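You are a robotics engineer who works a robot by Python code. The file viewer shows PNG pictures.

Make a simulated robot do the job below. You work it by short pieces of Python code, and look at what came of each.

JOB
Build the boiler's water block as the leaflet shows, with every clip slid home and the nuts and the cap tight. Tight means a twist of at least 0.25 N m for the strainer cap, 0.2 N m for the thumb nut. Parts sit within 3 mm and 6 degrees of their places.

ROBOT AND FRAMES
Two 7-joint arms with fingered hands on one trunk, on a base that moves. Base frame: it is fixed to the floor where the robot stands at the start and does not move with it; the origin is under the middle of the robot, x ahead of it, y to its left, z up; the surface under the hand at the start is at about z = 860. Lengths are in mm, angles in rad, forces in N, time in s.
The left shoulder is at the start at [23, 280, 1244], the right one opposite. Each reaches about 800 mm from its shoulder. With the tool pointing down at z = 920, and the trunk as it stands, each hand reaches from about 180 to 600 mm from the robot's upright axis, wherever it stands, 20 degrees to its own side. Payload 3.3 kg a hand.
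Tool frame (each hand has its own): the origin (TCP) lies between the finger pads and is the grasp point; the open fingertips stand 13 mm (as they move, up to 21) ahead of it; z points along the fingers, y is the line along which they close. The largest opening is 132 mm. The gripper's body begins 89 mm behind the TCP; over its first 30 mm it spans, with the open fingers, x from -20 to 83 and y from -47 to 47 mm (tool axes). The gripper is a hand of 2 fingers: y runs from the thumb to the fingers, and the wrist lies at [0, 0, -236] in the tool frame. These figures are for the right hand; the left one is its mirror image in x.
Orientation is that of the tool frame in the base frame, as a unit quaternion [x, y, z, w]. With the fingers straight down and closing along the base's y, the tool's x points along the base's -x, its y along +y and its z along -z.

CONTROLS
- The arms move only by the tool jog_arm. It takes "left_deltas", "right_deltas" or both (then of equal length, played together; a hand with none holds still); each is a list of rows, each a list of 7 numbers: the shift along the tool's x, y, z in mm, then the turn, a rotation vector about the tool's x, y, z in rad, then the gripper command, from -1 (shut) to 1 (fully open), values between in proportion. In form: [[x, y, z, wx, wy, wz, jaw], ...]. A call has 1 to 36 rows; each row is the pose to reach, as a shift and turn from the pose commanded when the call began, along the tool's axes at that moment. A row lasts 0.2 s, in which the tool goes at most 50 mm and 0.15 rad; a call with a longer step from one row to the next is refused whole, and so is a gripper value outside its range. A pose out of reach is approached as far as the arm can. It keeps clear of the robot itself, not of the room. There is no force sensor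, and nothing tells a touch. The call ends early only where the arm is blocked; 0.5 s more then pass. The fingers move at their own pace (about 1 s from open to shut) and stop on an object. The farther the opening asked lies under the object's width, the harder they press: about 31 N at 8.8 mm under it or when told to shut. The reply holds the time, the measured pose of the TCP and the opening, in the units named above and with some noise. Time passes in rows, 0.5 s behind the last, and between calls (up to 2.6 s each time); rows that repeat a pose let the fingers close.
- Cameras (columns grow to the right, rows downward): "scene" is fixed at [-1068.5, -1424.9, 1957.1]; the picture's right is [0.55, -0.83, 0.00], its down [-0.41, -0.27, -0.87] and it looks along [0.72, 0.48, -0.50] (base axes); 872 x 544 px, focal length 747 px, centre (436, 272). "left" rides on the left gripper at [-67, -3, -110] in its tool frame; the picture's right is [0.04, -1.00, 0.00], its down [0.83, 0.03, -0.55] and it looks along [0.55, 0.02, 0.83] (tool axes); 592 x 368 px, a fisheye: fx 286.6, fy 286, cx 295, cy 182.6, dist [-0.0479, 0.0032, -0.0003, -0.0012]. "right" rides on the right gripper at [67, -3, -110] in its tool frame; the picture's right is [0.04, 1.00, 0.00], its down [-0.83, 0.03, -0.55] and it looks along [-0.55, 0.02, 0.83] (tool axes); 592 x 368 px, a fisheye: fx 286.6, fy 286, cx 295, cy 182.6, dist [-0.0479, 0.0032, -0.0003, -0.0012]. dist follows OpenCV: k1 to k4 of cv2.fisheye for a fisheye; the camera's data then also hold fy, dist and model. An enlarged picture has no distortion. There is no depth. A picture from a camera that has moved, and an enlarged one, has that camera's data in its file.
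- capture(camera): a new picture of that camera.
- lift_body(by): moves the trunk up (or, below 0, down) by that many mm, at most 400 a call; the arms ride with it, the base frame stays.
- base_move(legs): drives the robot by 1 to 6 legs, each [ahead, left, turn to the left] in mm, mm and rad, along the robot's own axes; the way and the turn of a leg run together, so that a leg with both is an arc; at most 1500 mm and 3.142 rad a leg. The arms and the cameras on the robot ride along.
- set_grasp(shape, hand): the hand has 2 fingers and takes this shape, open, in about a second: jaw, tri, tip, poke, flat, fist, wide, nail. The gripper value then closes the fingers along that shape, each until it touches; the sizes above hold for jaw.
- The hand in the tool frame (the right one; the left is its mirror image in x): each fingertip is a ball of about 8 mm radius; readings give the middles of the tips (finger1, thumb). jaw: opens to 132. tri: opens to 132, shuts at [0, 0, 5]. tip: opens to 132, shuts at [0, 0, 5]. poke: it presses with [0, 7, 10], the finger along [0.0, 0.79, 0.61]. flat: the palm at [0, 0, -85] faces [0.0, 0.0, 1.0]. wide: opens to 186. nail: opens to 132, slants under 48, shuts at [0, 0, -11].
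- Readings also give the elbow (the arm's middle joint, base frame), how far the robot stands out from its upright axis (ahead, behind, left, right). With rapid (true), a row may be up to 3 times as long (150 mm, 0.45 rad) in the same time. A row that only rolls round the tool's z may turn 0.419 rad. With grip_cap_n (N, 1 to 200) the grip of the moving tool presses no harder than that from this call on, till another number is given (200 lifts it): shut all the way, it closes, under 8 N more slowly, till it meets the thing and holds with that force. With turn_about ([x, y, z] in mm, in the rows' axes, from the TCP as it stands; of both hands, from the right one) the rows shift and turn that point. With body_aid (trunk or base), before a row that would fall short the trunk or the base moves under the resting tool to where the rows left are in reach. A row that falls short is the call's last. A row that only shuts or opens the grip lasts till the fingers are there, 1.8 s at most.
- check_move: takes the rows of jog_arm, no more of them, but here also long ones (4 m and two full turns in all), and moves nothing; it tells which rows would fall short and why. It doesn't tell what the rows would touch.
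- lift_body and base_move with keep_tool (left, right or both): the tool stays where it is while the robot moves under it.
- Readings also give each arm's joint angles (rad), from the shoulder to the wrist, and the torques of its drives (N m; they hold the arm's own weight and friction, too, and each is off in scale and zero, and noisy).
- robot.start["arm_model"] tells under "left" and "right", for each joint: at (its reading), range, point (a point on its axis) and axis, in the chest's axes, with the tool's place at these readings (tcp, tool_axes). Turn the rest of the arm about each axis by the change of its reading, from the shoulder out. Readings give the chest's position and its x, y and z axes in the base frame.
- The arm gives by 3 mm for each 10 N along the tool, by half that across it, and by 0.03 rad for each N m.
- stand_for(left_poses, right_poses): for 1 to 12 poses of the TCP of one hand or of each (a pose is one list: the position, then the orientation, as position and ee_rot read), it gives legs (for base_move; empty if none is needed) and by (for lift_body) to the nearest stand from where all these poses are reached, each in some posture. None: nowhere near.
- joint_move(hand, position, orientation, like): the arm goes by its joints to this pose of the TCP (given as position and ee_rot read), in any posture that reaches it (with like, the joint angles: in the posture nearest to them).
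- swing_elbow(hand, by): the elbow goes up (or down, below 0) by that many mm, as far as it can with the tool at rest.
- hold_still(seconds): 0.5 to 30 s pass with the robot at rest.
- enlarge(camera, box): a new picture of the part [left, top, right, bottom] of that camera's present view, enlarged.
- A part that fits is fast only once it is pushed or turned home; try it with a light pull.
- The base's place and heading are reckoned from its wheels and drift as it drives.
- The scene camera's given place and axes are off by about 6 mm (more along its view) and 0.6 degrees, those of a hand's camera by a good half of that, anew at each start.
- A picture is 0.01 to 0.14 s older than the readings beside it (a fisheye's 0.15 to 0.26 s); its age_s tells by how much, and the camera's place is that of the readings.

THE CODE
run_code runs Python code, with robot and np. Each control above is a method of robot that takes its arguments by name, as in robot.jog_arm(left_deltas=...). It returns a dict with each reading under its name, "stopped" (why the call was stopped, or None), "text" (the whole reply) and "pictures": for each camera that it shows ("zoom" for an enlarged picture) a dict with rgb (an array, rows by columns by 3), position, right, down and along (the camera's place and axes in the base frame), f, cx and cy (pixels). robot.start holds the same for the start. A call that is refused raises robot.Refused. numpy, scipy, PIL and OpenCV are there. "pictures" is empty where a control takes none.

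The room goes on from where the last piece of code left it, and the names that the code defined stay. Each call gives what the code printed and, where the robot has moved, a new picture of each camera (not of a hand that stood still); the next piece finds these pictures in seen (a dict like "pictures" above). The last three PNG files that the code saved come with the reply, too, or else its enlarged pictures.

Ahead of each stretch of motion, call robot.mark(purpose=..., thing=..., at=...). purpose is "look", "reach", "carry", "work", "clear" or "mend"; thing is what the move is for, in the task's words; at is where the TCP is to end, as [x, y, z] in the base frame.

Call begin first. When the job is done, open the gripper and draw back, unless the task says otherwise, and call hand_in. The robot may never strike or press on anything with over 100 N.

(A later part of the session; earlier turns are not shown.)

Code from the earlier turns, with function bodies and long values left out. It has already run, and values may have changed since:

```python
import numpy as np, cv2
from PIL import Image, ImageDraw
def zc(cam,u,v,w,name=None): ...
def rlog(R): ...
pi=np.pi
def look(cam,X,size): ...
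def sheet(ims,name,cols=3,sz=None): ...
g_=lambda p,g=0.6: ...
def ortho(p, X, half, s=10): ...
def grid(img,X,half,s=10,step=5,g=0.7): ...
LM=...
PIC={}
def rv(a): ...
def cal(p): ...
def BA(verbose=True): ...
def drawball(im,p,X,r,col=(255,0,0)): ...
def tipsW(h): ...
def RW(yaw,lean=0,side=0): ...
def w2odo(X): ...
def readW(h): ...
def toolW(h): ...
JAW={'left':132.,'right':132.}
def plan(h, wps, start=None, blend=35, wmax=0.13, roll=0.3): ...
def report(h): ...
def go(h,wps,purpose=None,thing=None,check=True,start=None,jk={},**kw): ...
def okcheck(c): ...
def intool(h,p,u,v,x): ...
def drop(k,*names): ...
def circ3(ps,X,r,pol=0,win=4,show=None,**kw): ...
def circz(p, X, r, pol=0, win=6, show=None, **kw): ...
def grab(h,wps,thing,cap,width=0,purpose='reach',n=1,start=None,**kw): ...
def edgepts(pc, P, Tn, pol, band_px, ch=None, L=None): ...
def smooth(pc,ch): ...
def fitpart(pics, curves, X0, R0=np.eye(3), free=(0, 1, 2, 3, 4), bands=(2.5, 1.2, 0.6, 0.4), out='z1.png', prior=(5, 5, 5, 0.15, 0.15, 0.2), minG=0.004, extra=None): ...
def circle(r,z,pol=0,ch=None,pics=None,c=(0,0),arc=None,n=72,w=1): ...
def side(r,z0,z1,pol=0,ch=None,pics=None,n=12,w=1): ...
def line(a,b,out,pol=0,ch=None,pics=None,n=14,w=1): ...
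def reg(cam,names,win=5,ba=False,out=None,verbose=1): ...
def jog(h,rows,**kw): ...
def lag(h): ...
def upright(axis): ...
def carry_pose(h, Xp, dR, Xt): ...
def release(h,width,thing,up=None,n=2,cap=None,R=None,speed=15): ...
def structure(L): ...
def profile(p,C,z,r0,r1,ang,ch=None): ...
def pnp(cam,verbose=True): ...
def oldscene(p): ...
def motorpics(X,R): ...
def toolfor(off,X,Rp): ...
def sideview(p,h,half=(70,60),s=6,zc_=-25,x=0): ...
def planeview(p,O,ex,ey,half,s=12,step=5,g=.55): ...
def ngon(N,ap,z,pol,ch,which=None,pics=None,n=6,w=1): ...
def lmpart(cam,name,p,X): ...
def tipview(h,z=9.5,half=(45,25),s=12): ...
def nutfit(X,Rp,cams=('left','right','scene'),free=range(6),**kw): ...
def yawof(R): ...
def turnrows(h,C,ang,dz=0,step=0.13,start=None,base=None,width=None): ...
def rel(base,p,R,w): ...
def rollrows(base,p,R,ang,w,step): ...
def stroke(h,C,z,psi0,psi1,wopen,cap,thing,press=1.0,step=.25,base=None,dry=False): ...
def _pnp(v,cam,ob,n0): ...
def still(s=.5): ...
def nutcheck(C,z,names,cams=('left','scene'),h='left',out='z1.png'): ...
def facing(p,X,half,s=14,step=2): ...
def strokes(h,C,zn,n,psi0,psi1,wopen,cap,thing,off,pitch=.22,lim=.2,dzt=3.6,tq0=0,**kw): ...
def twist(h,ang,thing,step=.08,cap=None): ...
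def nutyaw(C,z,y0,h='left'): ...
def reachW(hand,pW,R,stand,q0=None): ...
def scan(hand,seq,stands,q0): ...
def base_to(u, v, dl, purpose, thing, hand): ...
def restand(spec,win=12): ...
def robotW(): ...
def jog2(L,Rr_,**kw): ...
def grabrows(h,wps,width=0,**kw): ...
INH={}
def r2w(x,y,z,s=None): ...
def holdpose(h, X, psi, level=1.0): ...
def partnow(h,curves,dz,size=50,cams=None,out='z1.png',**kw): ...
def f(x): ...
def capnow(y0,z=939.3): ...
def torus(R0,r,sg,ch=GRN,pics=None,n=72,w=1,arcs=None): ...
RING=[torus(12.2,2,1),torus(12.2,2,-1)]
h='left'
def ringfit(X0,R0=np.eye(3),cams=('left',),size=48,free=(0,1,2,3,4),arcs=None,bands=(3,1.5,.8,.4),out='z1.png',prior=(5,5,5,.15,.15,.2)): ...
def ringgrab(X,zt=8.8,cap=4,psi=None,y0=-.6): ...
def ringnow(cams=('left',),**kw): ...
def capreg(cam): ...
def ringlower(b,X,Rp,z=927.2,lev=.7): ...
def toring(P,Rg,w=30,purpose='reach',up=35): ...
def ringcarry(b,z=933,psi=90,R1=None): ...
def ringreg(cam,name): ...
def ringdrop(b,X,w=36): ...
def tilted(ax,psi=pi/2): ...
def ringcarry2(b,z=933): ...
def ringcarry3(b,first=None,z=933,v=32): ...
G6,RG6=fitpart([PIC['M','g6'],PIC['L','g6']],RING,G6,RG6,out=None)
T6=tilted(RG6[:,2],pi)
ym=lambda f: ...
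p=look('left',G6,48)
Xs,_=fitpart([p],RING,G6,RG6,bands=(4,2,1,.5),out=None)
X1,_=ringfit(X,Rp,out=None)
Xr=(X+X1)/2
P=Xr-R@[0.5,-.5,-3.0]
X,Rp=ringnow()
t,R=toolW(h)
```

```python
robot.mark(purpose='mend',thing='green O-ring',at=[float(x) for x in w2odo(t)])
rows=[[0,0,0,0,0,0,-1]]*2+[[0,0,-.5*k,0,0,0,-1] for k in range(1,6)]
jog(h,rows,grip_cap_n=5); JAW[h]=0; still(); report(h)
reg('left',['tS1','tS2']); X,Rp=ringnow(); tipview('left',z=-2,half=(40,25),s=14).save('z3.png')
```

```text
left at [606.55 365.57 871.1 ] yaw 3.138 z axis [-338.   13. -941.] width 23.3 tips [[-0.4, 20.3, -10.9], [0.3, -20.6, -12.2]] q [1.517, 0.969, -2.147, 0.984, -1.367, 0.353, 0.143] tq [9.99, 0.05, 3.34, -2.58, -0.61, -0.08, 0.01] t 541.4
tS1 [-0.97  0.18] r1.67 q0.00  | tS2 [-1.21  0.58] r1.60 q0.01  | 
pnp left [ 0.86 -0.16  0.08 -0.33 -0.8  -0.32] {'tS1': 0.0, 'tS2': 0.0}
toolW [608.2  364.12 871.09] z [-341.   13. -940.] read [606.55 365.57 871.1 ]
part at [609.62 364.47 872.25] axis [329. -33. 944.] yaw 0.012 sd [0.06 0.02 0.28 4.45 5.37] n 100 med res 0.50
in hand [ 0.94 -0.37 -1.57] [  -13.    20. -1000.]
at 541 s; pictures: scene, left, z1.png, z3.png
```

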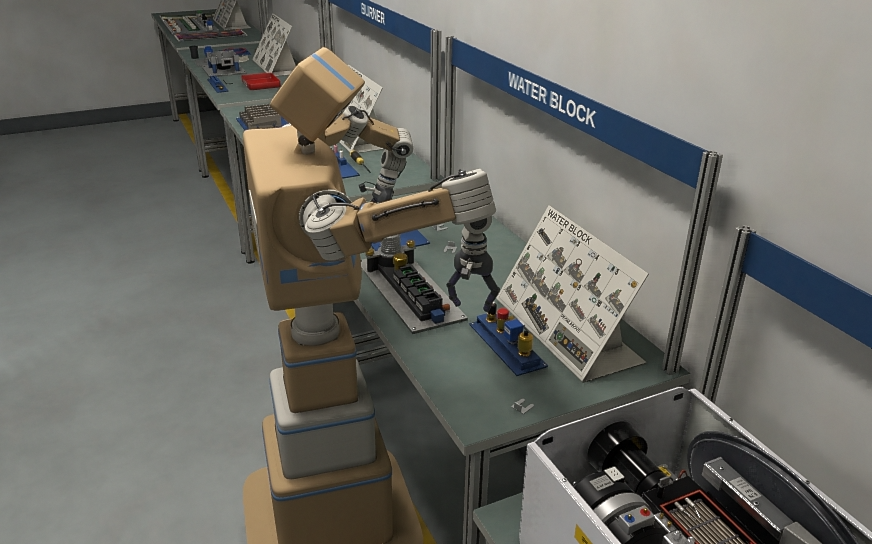

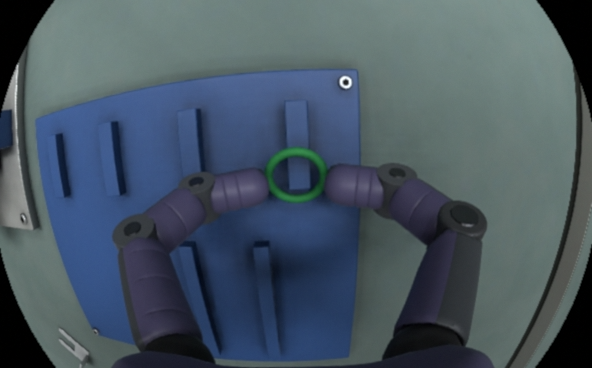

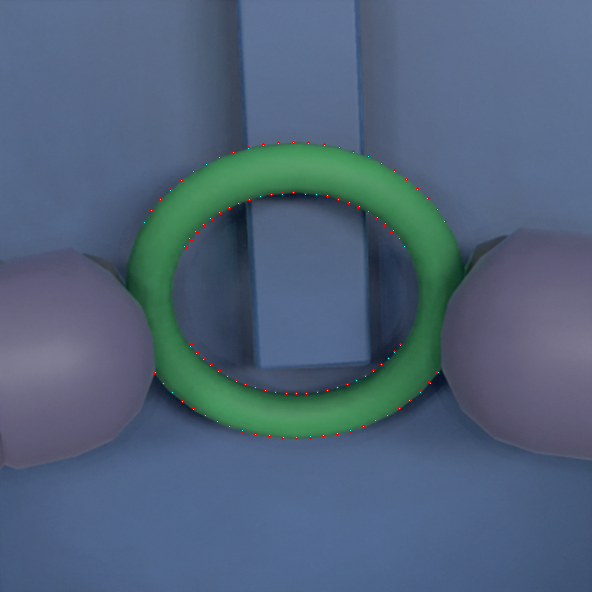

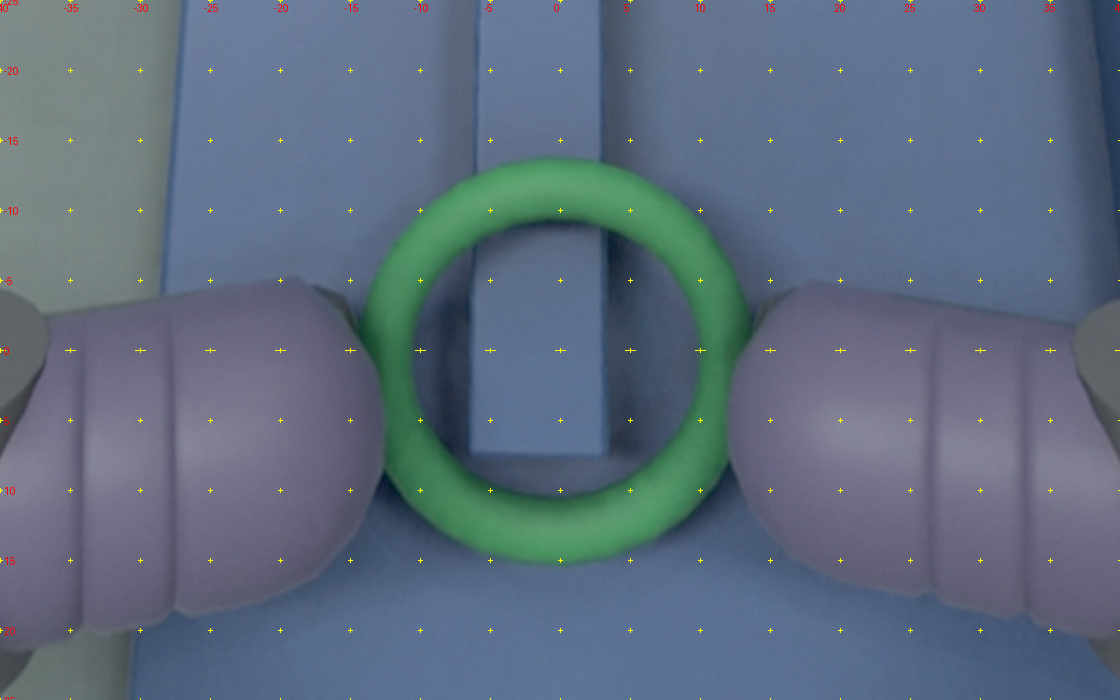

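```python
t,R=toolW(h); Rg=RW(pi/2); ym=lambda f:rv(rlog(Rg@R.T)*f)@R
go(h,[(t-R[:,2]*5+[0,0,3],None,None,4),([625,340,892],ym(.35),None,10),([660,265,895],Rg,None,14)],'carry','green O-ring',blend=[4,15],wmax=.1); still(.8); report(h)
reg('left',['tS2','sNL','sFL']); X,Rp=ringnow()
```

```text
20 rows; aim [660. 265. 895.]
left at [658.43 265.14 894.8 ] yaw 1.571 z axis [    4.    -2. -1000.] width 23.3 tips [[-0.4, 20.3, -10.9], [0.3, -20.6, -12.2]] q [1.667, 1.126, -2.087, 1.649, -1.126, 0.0, -0.911] tq [9.34, -1.61, 5.51, -0.99, 0.02, -0.13, 0.01] t 546.2
left at [658.29 265.17 894.7 ] yaw 1.571 z axis [    4.    -2. -1000.] width 23.3 tips [[-0.4, 20.3, -10.9], [0.3, -20.6, -12.2]] q [1.667, 1.126, -2.087, 1.649, -1.126, 0.0, -0.911] tq [9.37, -1.42, 6.48, -1.09, -0.01, -0.05, 0.03] t 547.0
tS2 [-0.82 -1.31] r1.64 q0.00  | sNL [-1.18 -0.7 ] r2.36 q0.04  | sFL [-1.15 -1.16] r2.38 q0.04  | 
pnp left [ 0.81  0.79 -0.13  0.66  0.78  1.94] {'tS2': 0.1, 'sNL': 0.2, 'sFL': 0.3}
toolW [659.24 266.14 894.4 ] z [    3.     1. -1000.] read [658.29 265.17 894.7 ]
part at [659.57 264.8  895.14] axis [-20.  29. 999.] yaw -1.560 sd [0.02 0.15 0.25 5.47 4.63] n 100 med res 0.61
in hand [ 1.33 -0.33 -0.74] [ -30.   18. -999.]
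at 547 s; pictures: scene, left, z1.png
```

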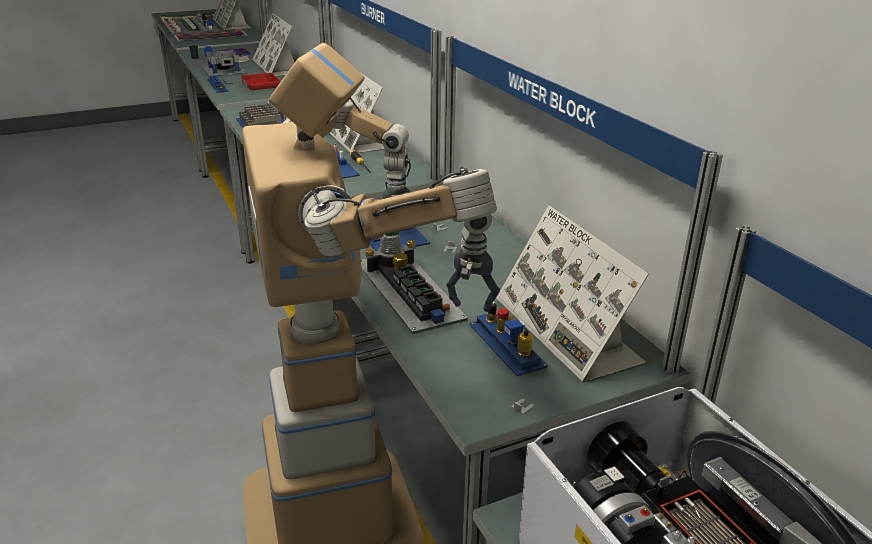

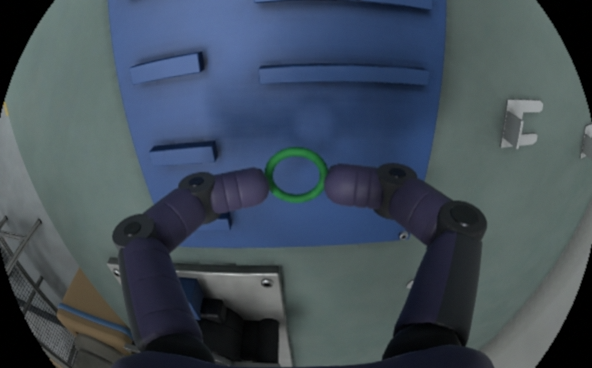

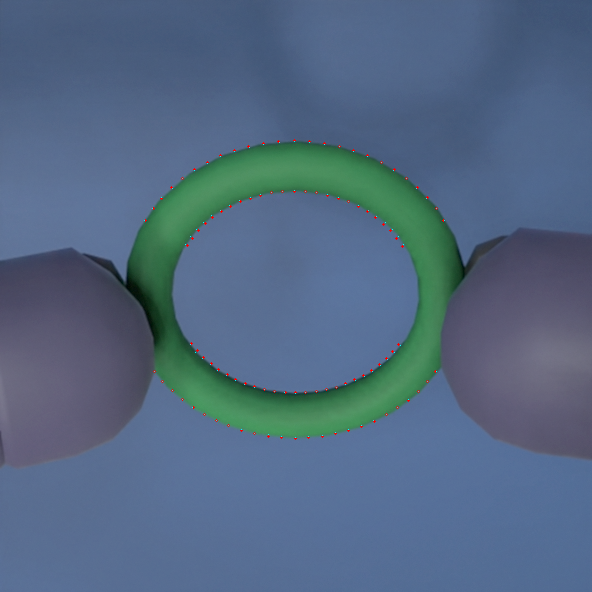

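```python
PIC['N','clip2']=look('left',[810,274,860],85)
ringcarry3('b4',v=34)
ringreg('left','r3'); reg('left',['sNR','sFR']); X,Rp=ringnow(cams=('left','scene'))
```

```text
21 rows; aim [ 560.39 -211.54  931.2 ]
left at [ 557.87 -215.3   932.8 ] yaw 1.572 z axis [   -0.    -4. -1000.] width 23.0 tips [[-0.4, 20.3, -10.9], [0.3, -20.6, -12.2]] q [1.672, -0.284, -1.932, 1.438, -1.194, 0.133, 0.307] tq [11.02, 0.3, 5.79, -1.02, 0.02, -0.1, 0.06] t 551.7
part at [ 561.12 -158.31  911.8 ] axis [   0.    0. 1000.] yaw 0.000 sd [0.02 0.01] n 144 med res 0.65
sNR [-0.39  4.75] r2.83 q0.16 DROPPED | sFR [-3.61  0.63] r1.85 q0.19 DROPPED | 
pnp left [ 0.08  0.65 -0.03  0.45 -0.05  0.12] {'r3': 0.0}
toolW [ 559.38 -213.46  931.16] z [   -0.     0. -1000.] read [ 559.35 -214.84  932.6 ]
part at [ 559.89 -214.08  933.19] axis [ -24.   13. 1000.] yaw -1.561 sd [0.02 0.04 0.06 2.83 4.08] n 182 med res 0.70
in hand [ 0.63 -0.51 -2.03] [  -13.    24. -1000.]
at 552 s; pictures: scene, left, z1.png
```

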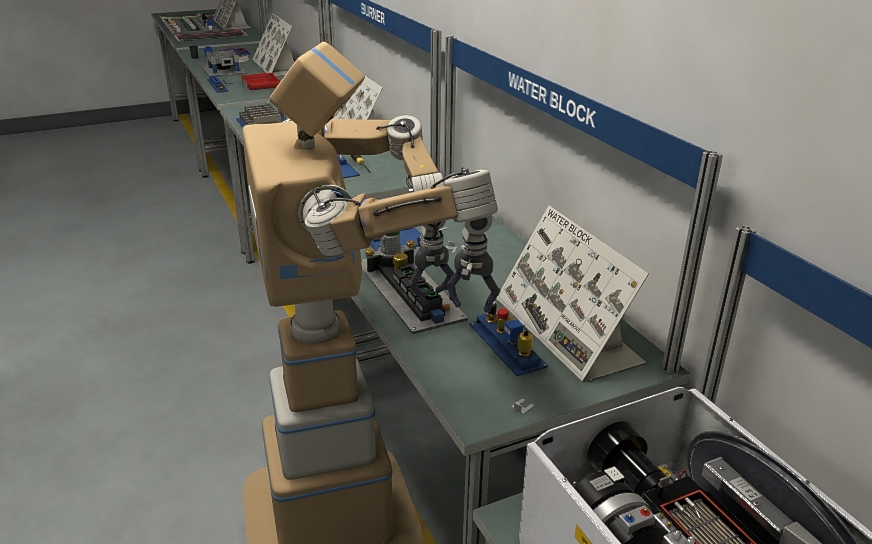

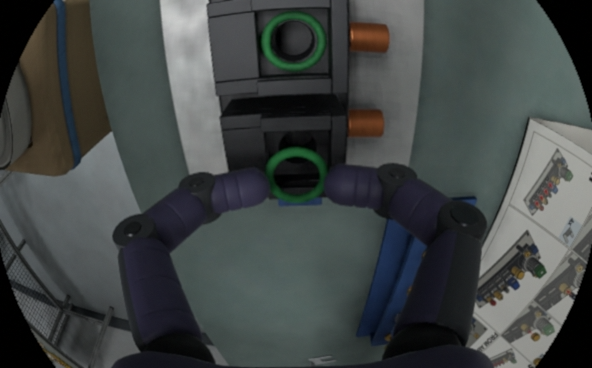

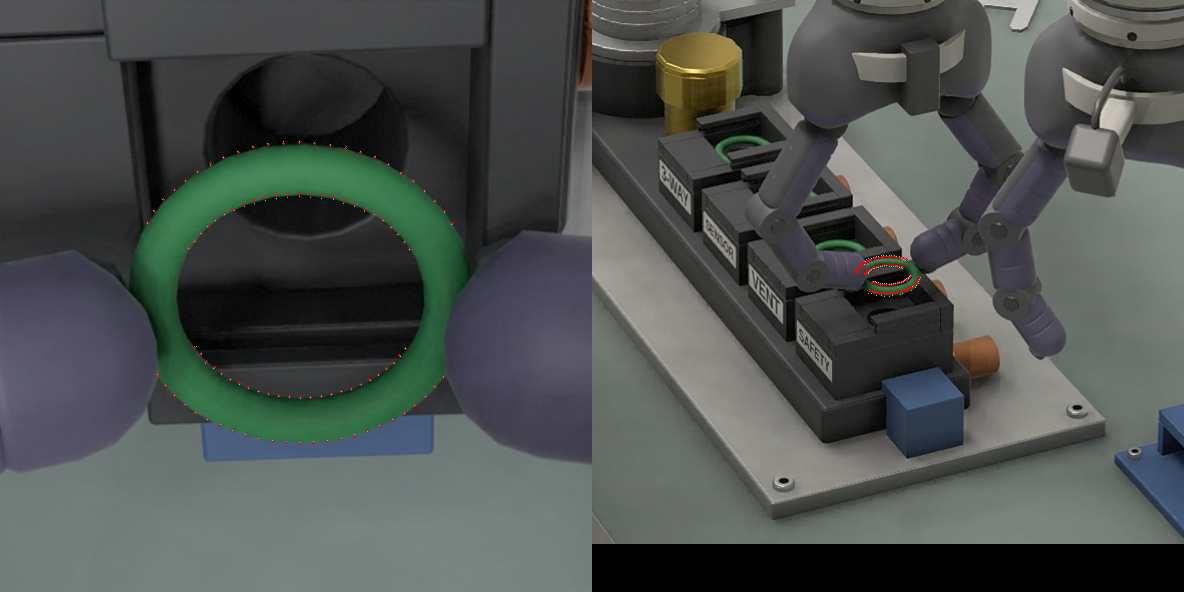

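```python
ringlower('b4',X,Rp,lev=.4)
ringreg('left','r3'); pnp('left'); X,Rp=ringnow(cams=('left','scene'))
pc=cal(look('left',[558,-185,918],120))
sheet([grid(ortho(pc,[561,v_,923.5],28,s=12),[561,v_,923.5],28,s=12,g=.45) for v_ in(-158,-212)],'z3.png',2)
```

```text
2 rows; aim [ 560.47 -211.4   925.18]
left at [ 560.75 -210.52  925.5 ] yaw 1.571 z axis [   -8.     2. -1000.] width 23.0 tips [[-0.4, 20.3, -10.9], [0.3, -20.6, -12.2]] q [1.656, -0.276, -1.946, 1.433, -1.187, 0.131, 0.293] tq [11.29, 0.47, 5.2, -1.23, 0.06, -0.16, 0.02] t 553.7
part at [ 561.52 -157.74  911.8 ] axis [   0.    0. 1000.] yaw 0.000 sd [0.02 0.02] n 144 med res 0.76
pnp left [-0.28  0.13 -0.01  0.08  0.19 -0.8 ] {'r3': 0.0}
part at [ 560.56 -209.6   927.04] axis [  -4.    9. 1000.] yaw -1.563 sd [0.02 0.04 0.07 2.62 4.21] n 186 med res 0.72
in hand [ 0.86 -0.46 -1.88] [  -13.    12. -1000.]
at 554 s; pictures: scene, left, z1.png, z3.png
```

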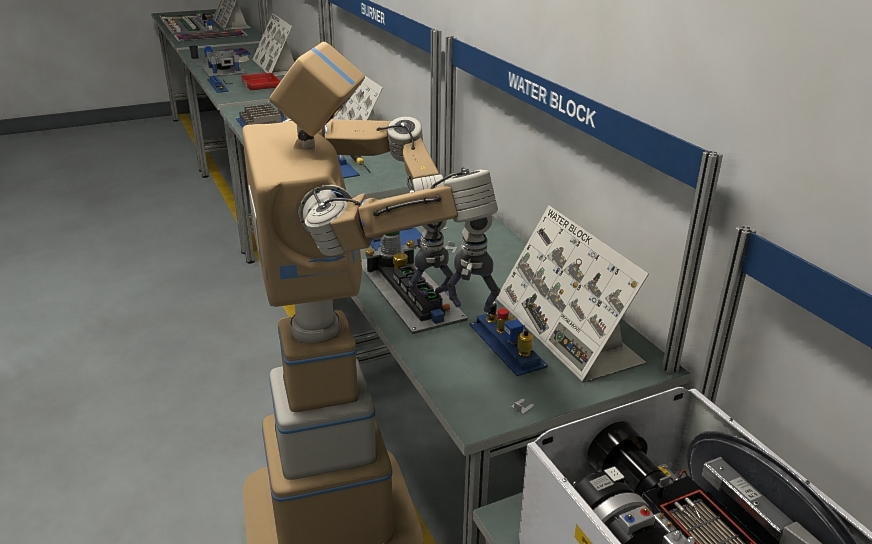

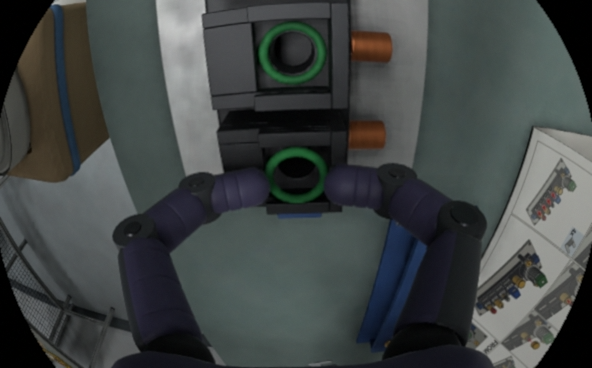

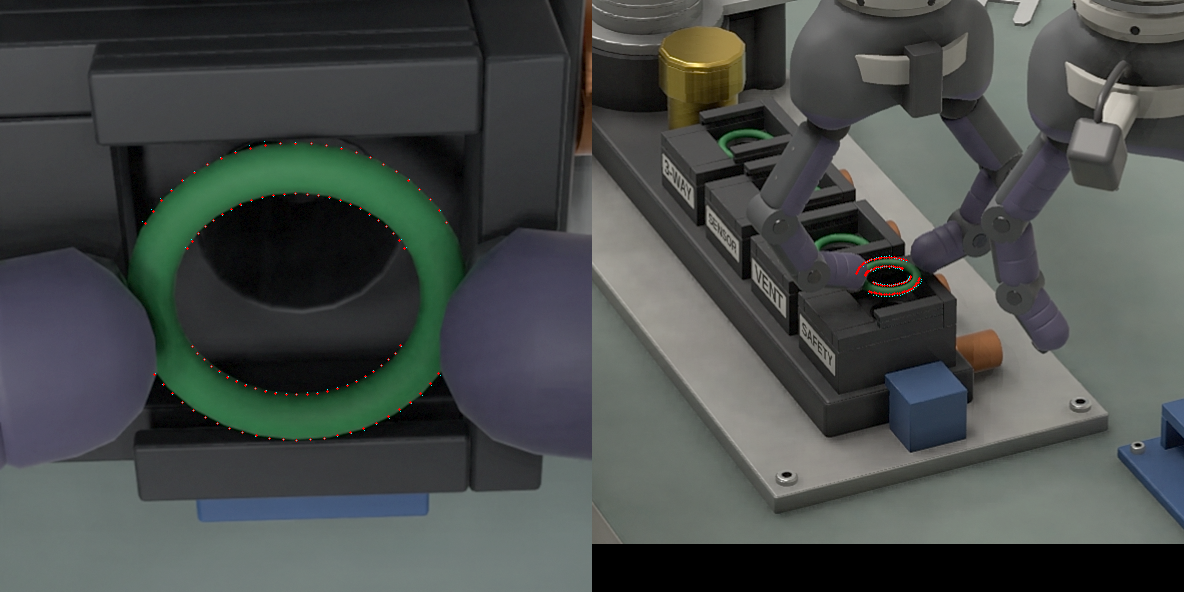

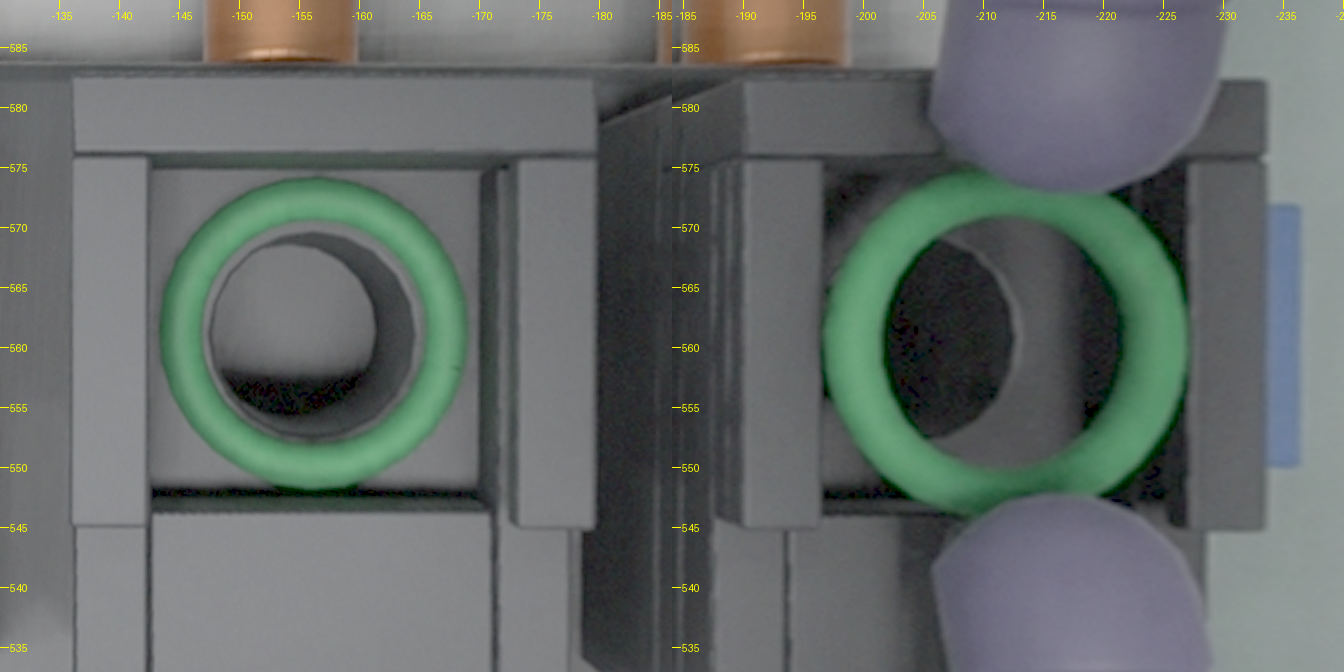

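```python
t,R=toolW(h); go(h,[(t+[560.9-X[0],-211.9-X[1],0],None,None,1.5)],'carry','green O-ring'); still()
ringreg('left','r3'); pnp('left'); X,Rp=ringnow(cams=('left','scene'))
```

```text
3 rows; aim [ 560.43 -211.03  925.17]
left at [ 559.87 -211.55  925.8 ] yaw 1.571 z axis [   -8.     2. -1000.] width 23.0 tips [[-0.4, 20.3, -10.9], [0.3, -20.6, -12.2]] q [1.656, -0.281, -1.946, 1.421, -1.187, 0.138, 0.288] tq [11.19, -0.19, 5.29, -1.52, -0.07, 0.0, 0.02] t 555.0
part at [ 561.2  -158.57  911.8 ] axis [   0.    0. 1000.] yaw 0.000 sd [0.02 0.02] n 144 med res 0.69
pnp left [ 0.01  0.88 -0.06  0.59 -0.   -0.34] {'r3': 0.0}
part at [ 560.95 -211.27  926.98] axis [  -4.   -8. 1000.] yaw -1.563 sd [0.02 0.04 0.07 2.46 4.04] n 187 med res 0.78
in hand [ 0.57 -0.46 -2.3 ] [    4.    13. -1000.]
at 555 s; pictures: scene, z1.png
```

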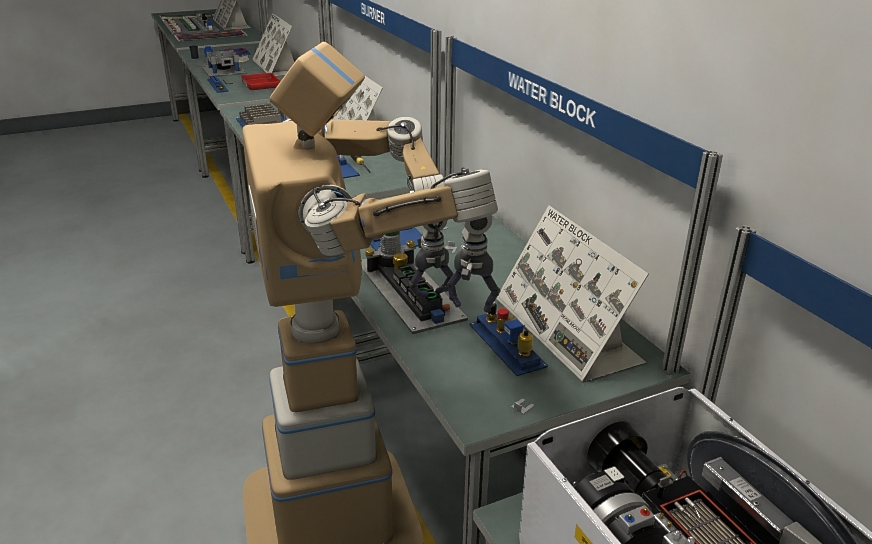

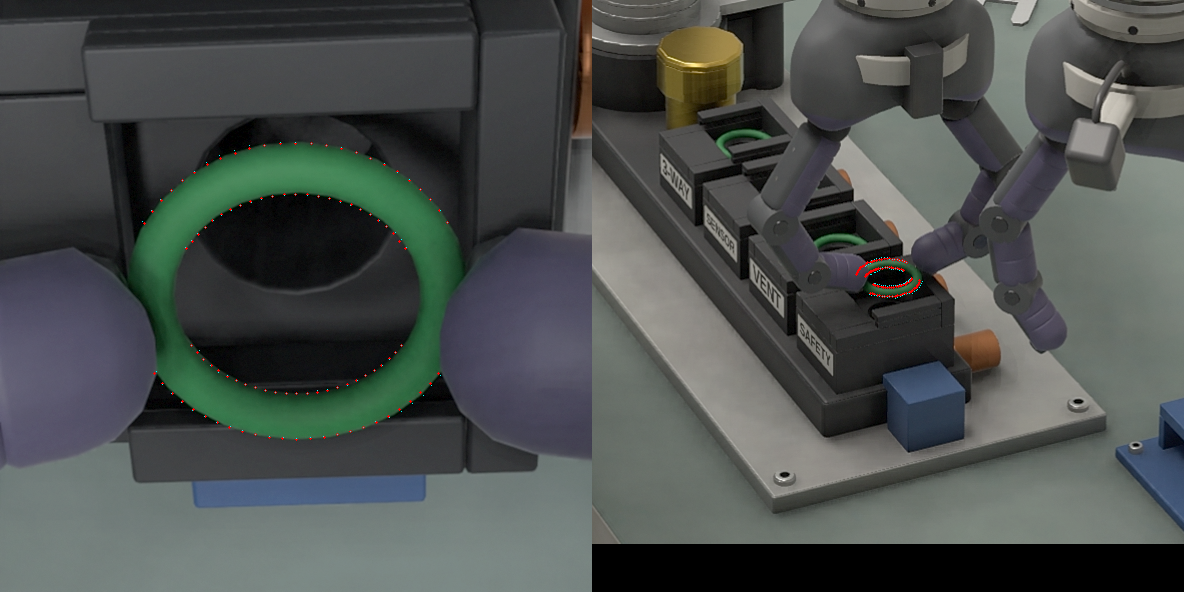

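```python
ringdrop('b4',np.array([561,-212,927.1]))
ringreg('left','r3'); pnp('left')
p=look('left',[561,-212,913],55)
X,Rp=fitpart([p],[torus(12.2,2,1,arcs=[(160,380)]),torus(12.2,2,-1,arcs=[(150,390)])],[561,-212,911.8],bands=(2,1,.5))
print(fitpart([look('left',LM['r3'],50)],RING,LM['r3'],free=(0,1,2),out=None)[0])
```

```text
left at [ 559.87 -211.55  925.6 ] yaw 1.571 z axis [   -8.     2. -1000.] width 34.5 tips [[-0.1, 26.6, -10.8], [-0.2, -27.0, -11.6]] q [1.656, -0.281, -1.946, 1.421, -1.187, 0.136, 0.288] tq [11.2, 0.07, 5.45, -1.32, -0.04, -0.02, 0.02] t 557.3
part at [ 561.16 -158.57  911.8 ] axis [   0.    0. 1000.] yaw 0.000 sd [0.02 0.02] n 144 med res 0.69
pnp left [ 0.04  0.89 -0.06  0.59 -0.03 -0.27] {'r3': 0.0}
part at [ 560.3  -211.13  911.56] axis [ -2.  33. 999.] yaw 0.000 sd [ 0.03  0.14  0.24 13.86  7.6 ] n 92 med res 0.52
part at [ 561.19 -157.62  911.6 ] axis [   0.    0. 1000.] yaw 0.000 sd [0.02 0.02 0.1 ] n 144 med res 0.66
[ 561.19 -157.62  911.6 ]
at 557 s; pictures: scene, left, z1.png
```

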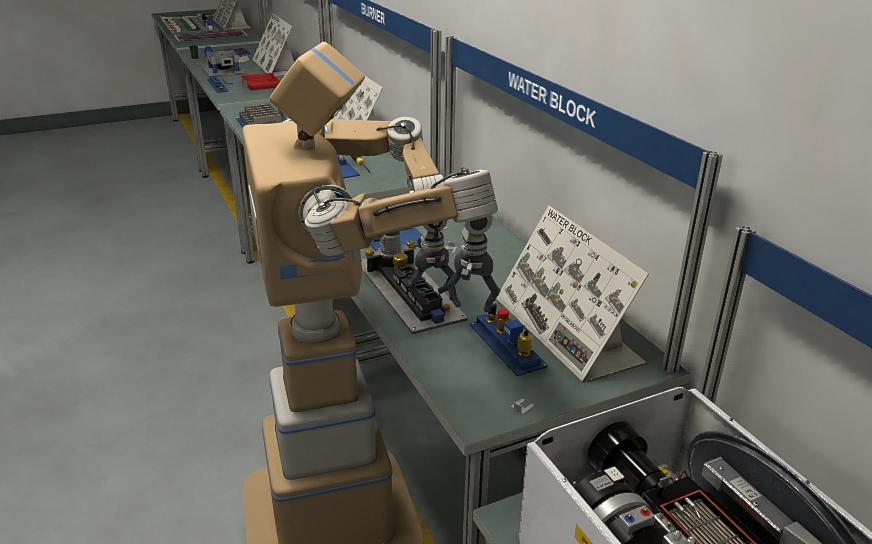

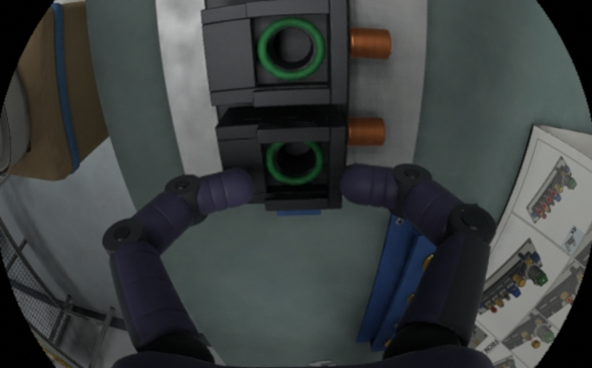

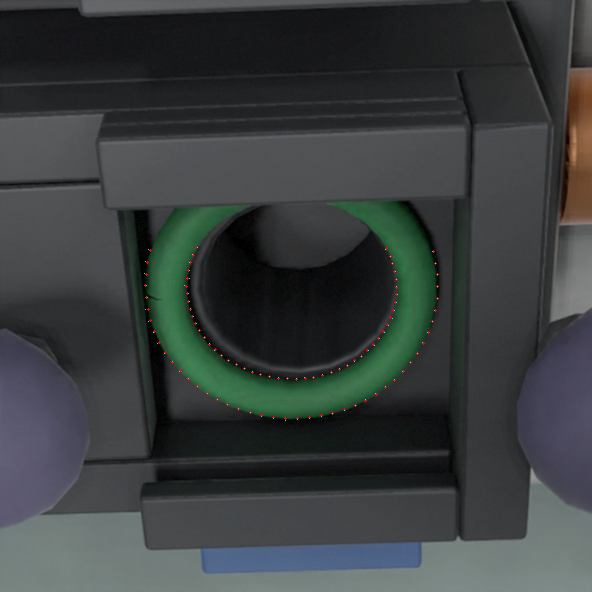

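```python
LM['r4']=np.array([560.3,-211.1,911.8])
ims=[zc('right',85,160,150),zc('right',35,250,120),zc('right',258,285,70),zc('right',195,265,80)]
sheet([g_(p,.8) for p in ims],'z1.png',2)
ims=[zc('scene',570,350,145),zc('scene',515,335,145)]
sheet([g_(p,.8) for p in ims],'z2.png',2)
ims=[zc('left',545,185,90),zc('left',515,280,110)]
sheet([g_(p,.8) for p in ims],'z3.png',2)
```

```text
at 557 s; pictures: z1.png, z2.png, z3.png
```

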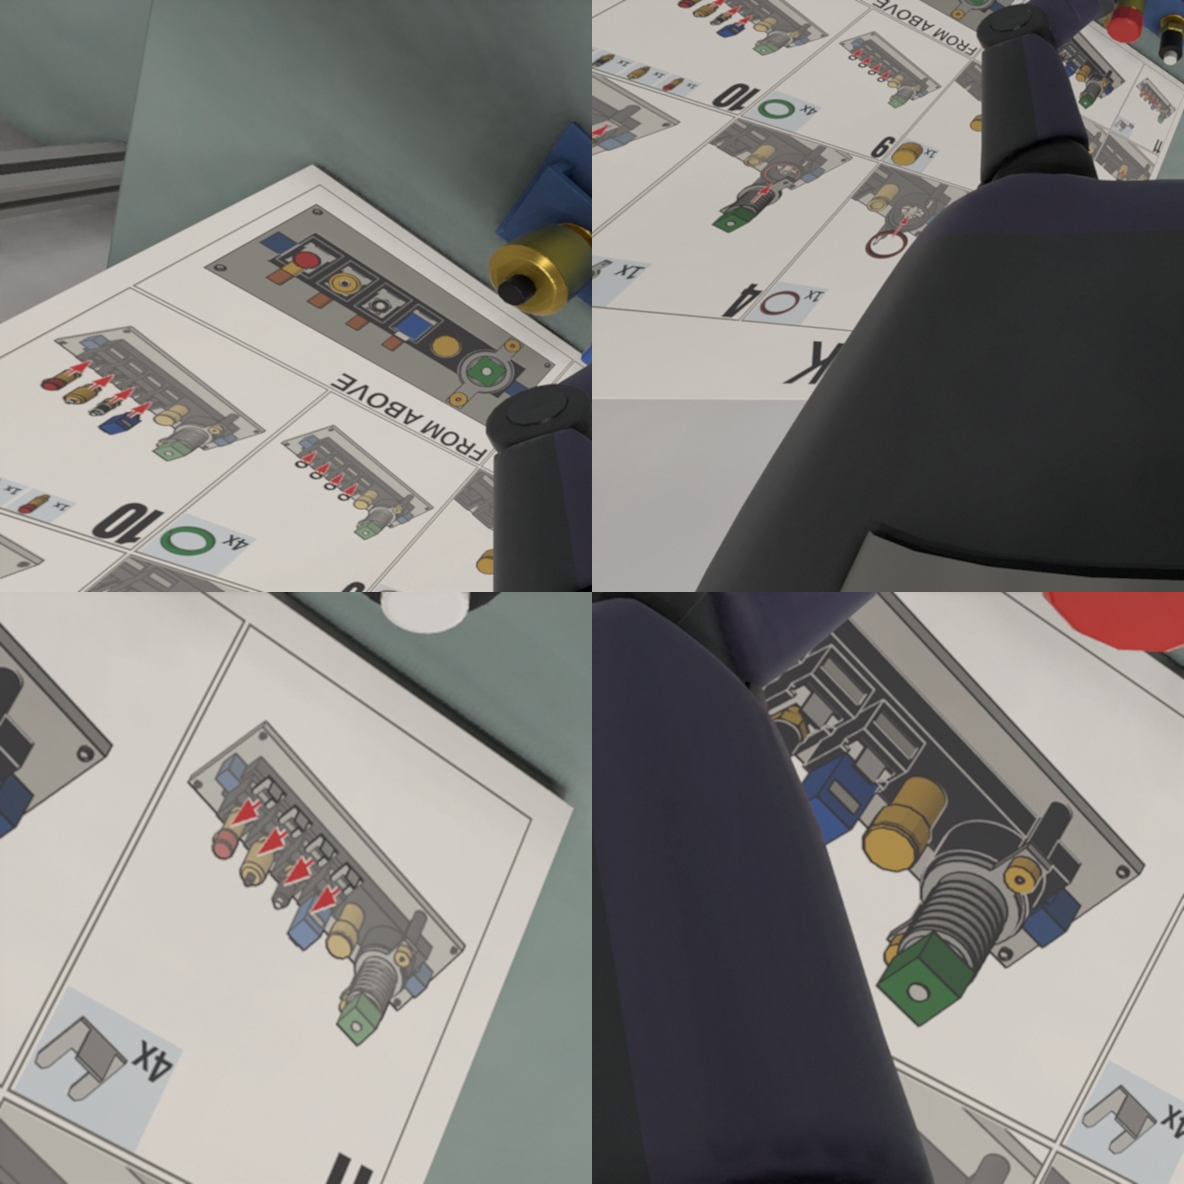

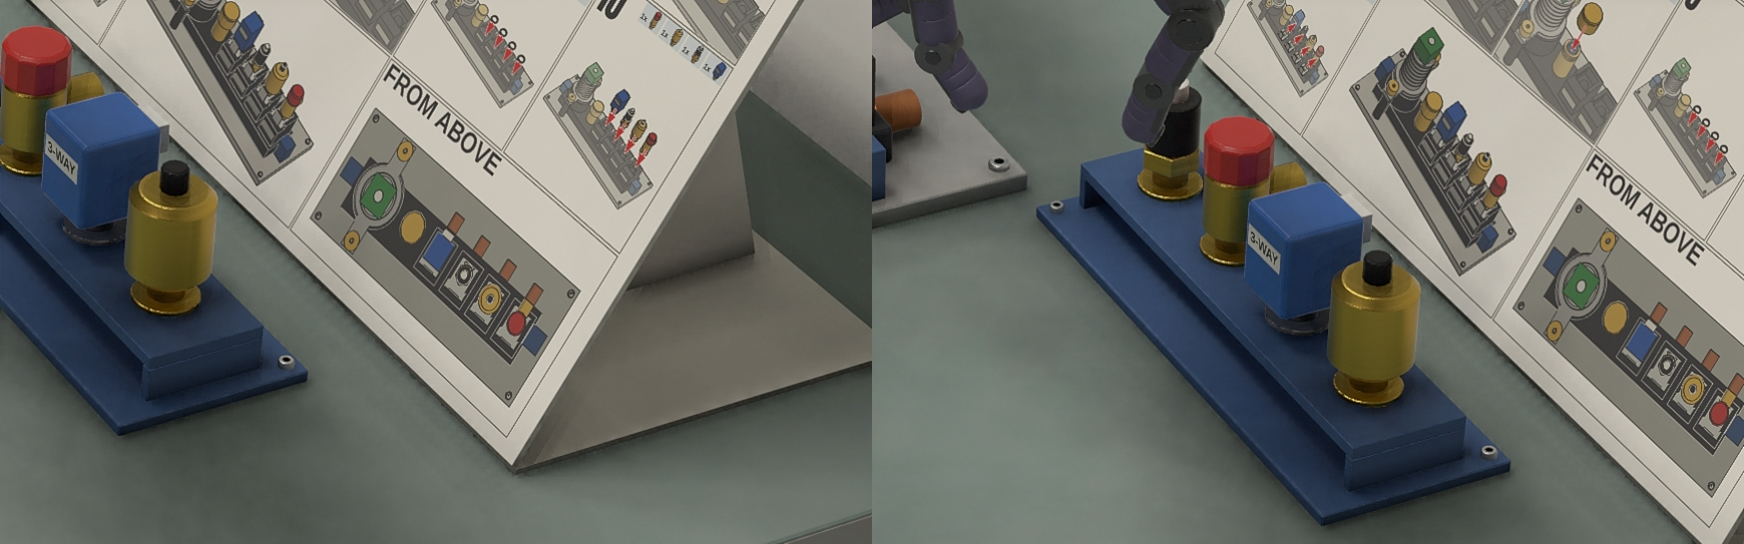

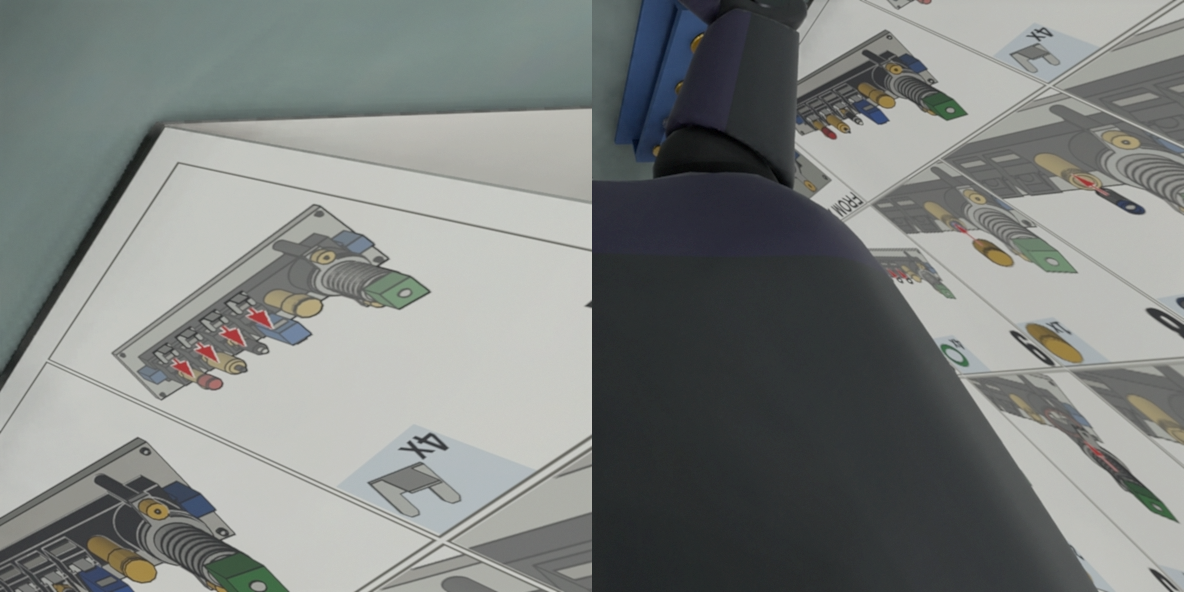

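```python
p=zc('right',92,163,62); Image.fromarray(p['rgb']).resize((1184,1184),Image.BICUBIC).rotate(180+33,resample=Image.BICUBIC).save('z1.png')
ims=[]
for k,v_ in dict(f1=-331,f2=-386,f3=-444,f4=-499).items():
    ims.append(facing(PIC['M',k],[681,v_,915],(30,45),s=8,step=5))
sheet(ims,'z2.png',4)
ims=[]
for k,v_ in dict(f1=-331,f2=-386,f3=-444,f4=-499).items():
    ims.append(facing(look('scene',[681,v_,915],60),[681,v_,915],(30,45),s=8,step=5))
sheet(ims,'z3.png',4)
```

```text
elev 45.49591069785439
elev 50.22269553085727
elev 53.243453166176515
elev 52.84097884938935
elev 31.96103544560036
elev 32.70297868156353
elev 33.509904991797434
elev 34.29813114337104
at 557 s; pictures: z1.png, z2.png, z3.png
```

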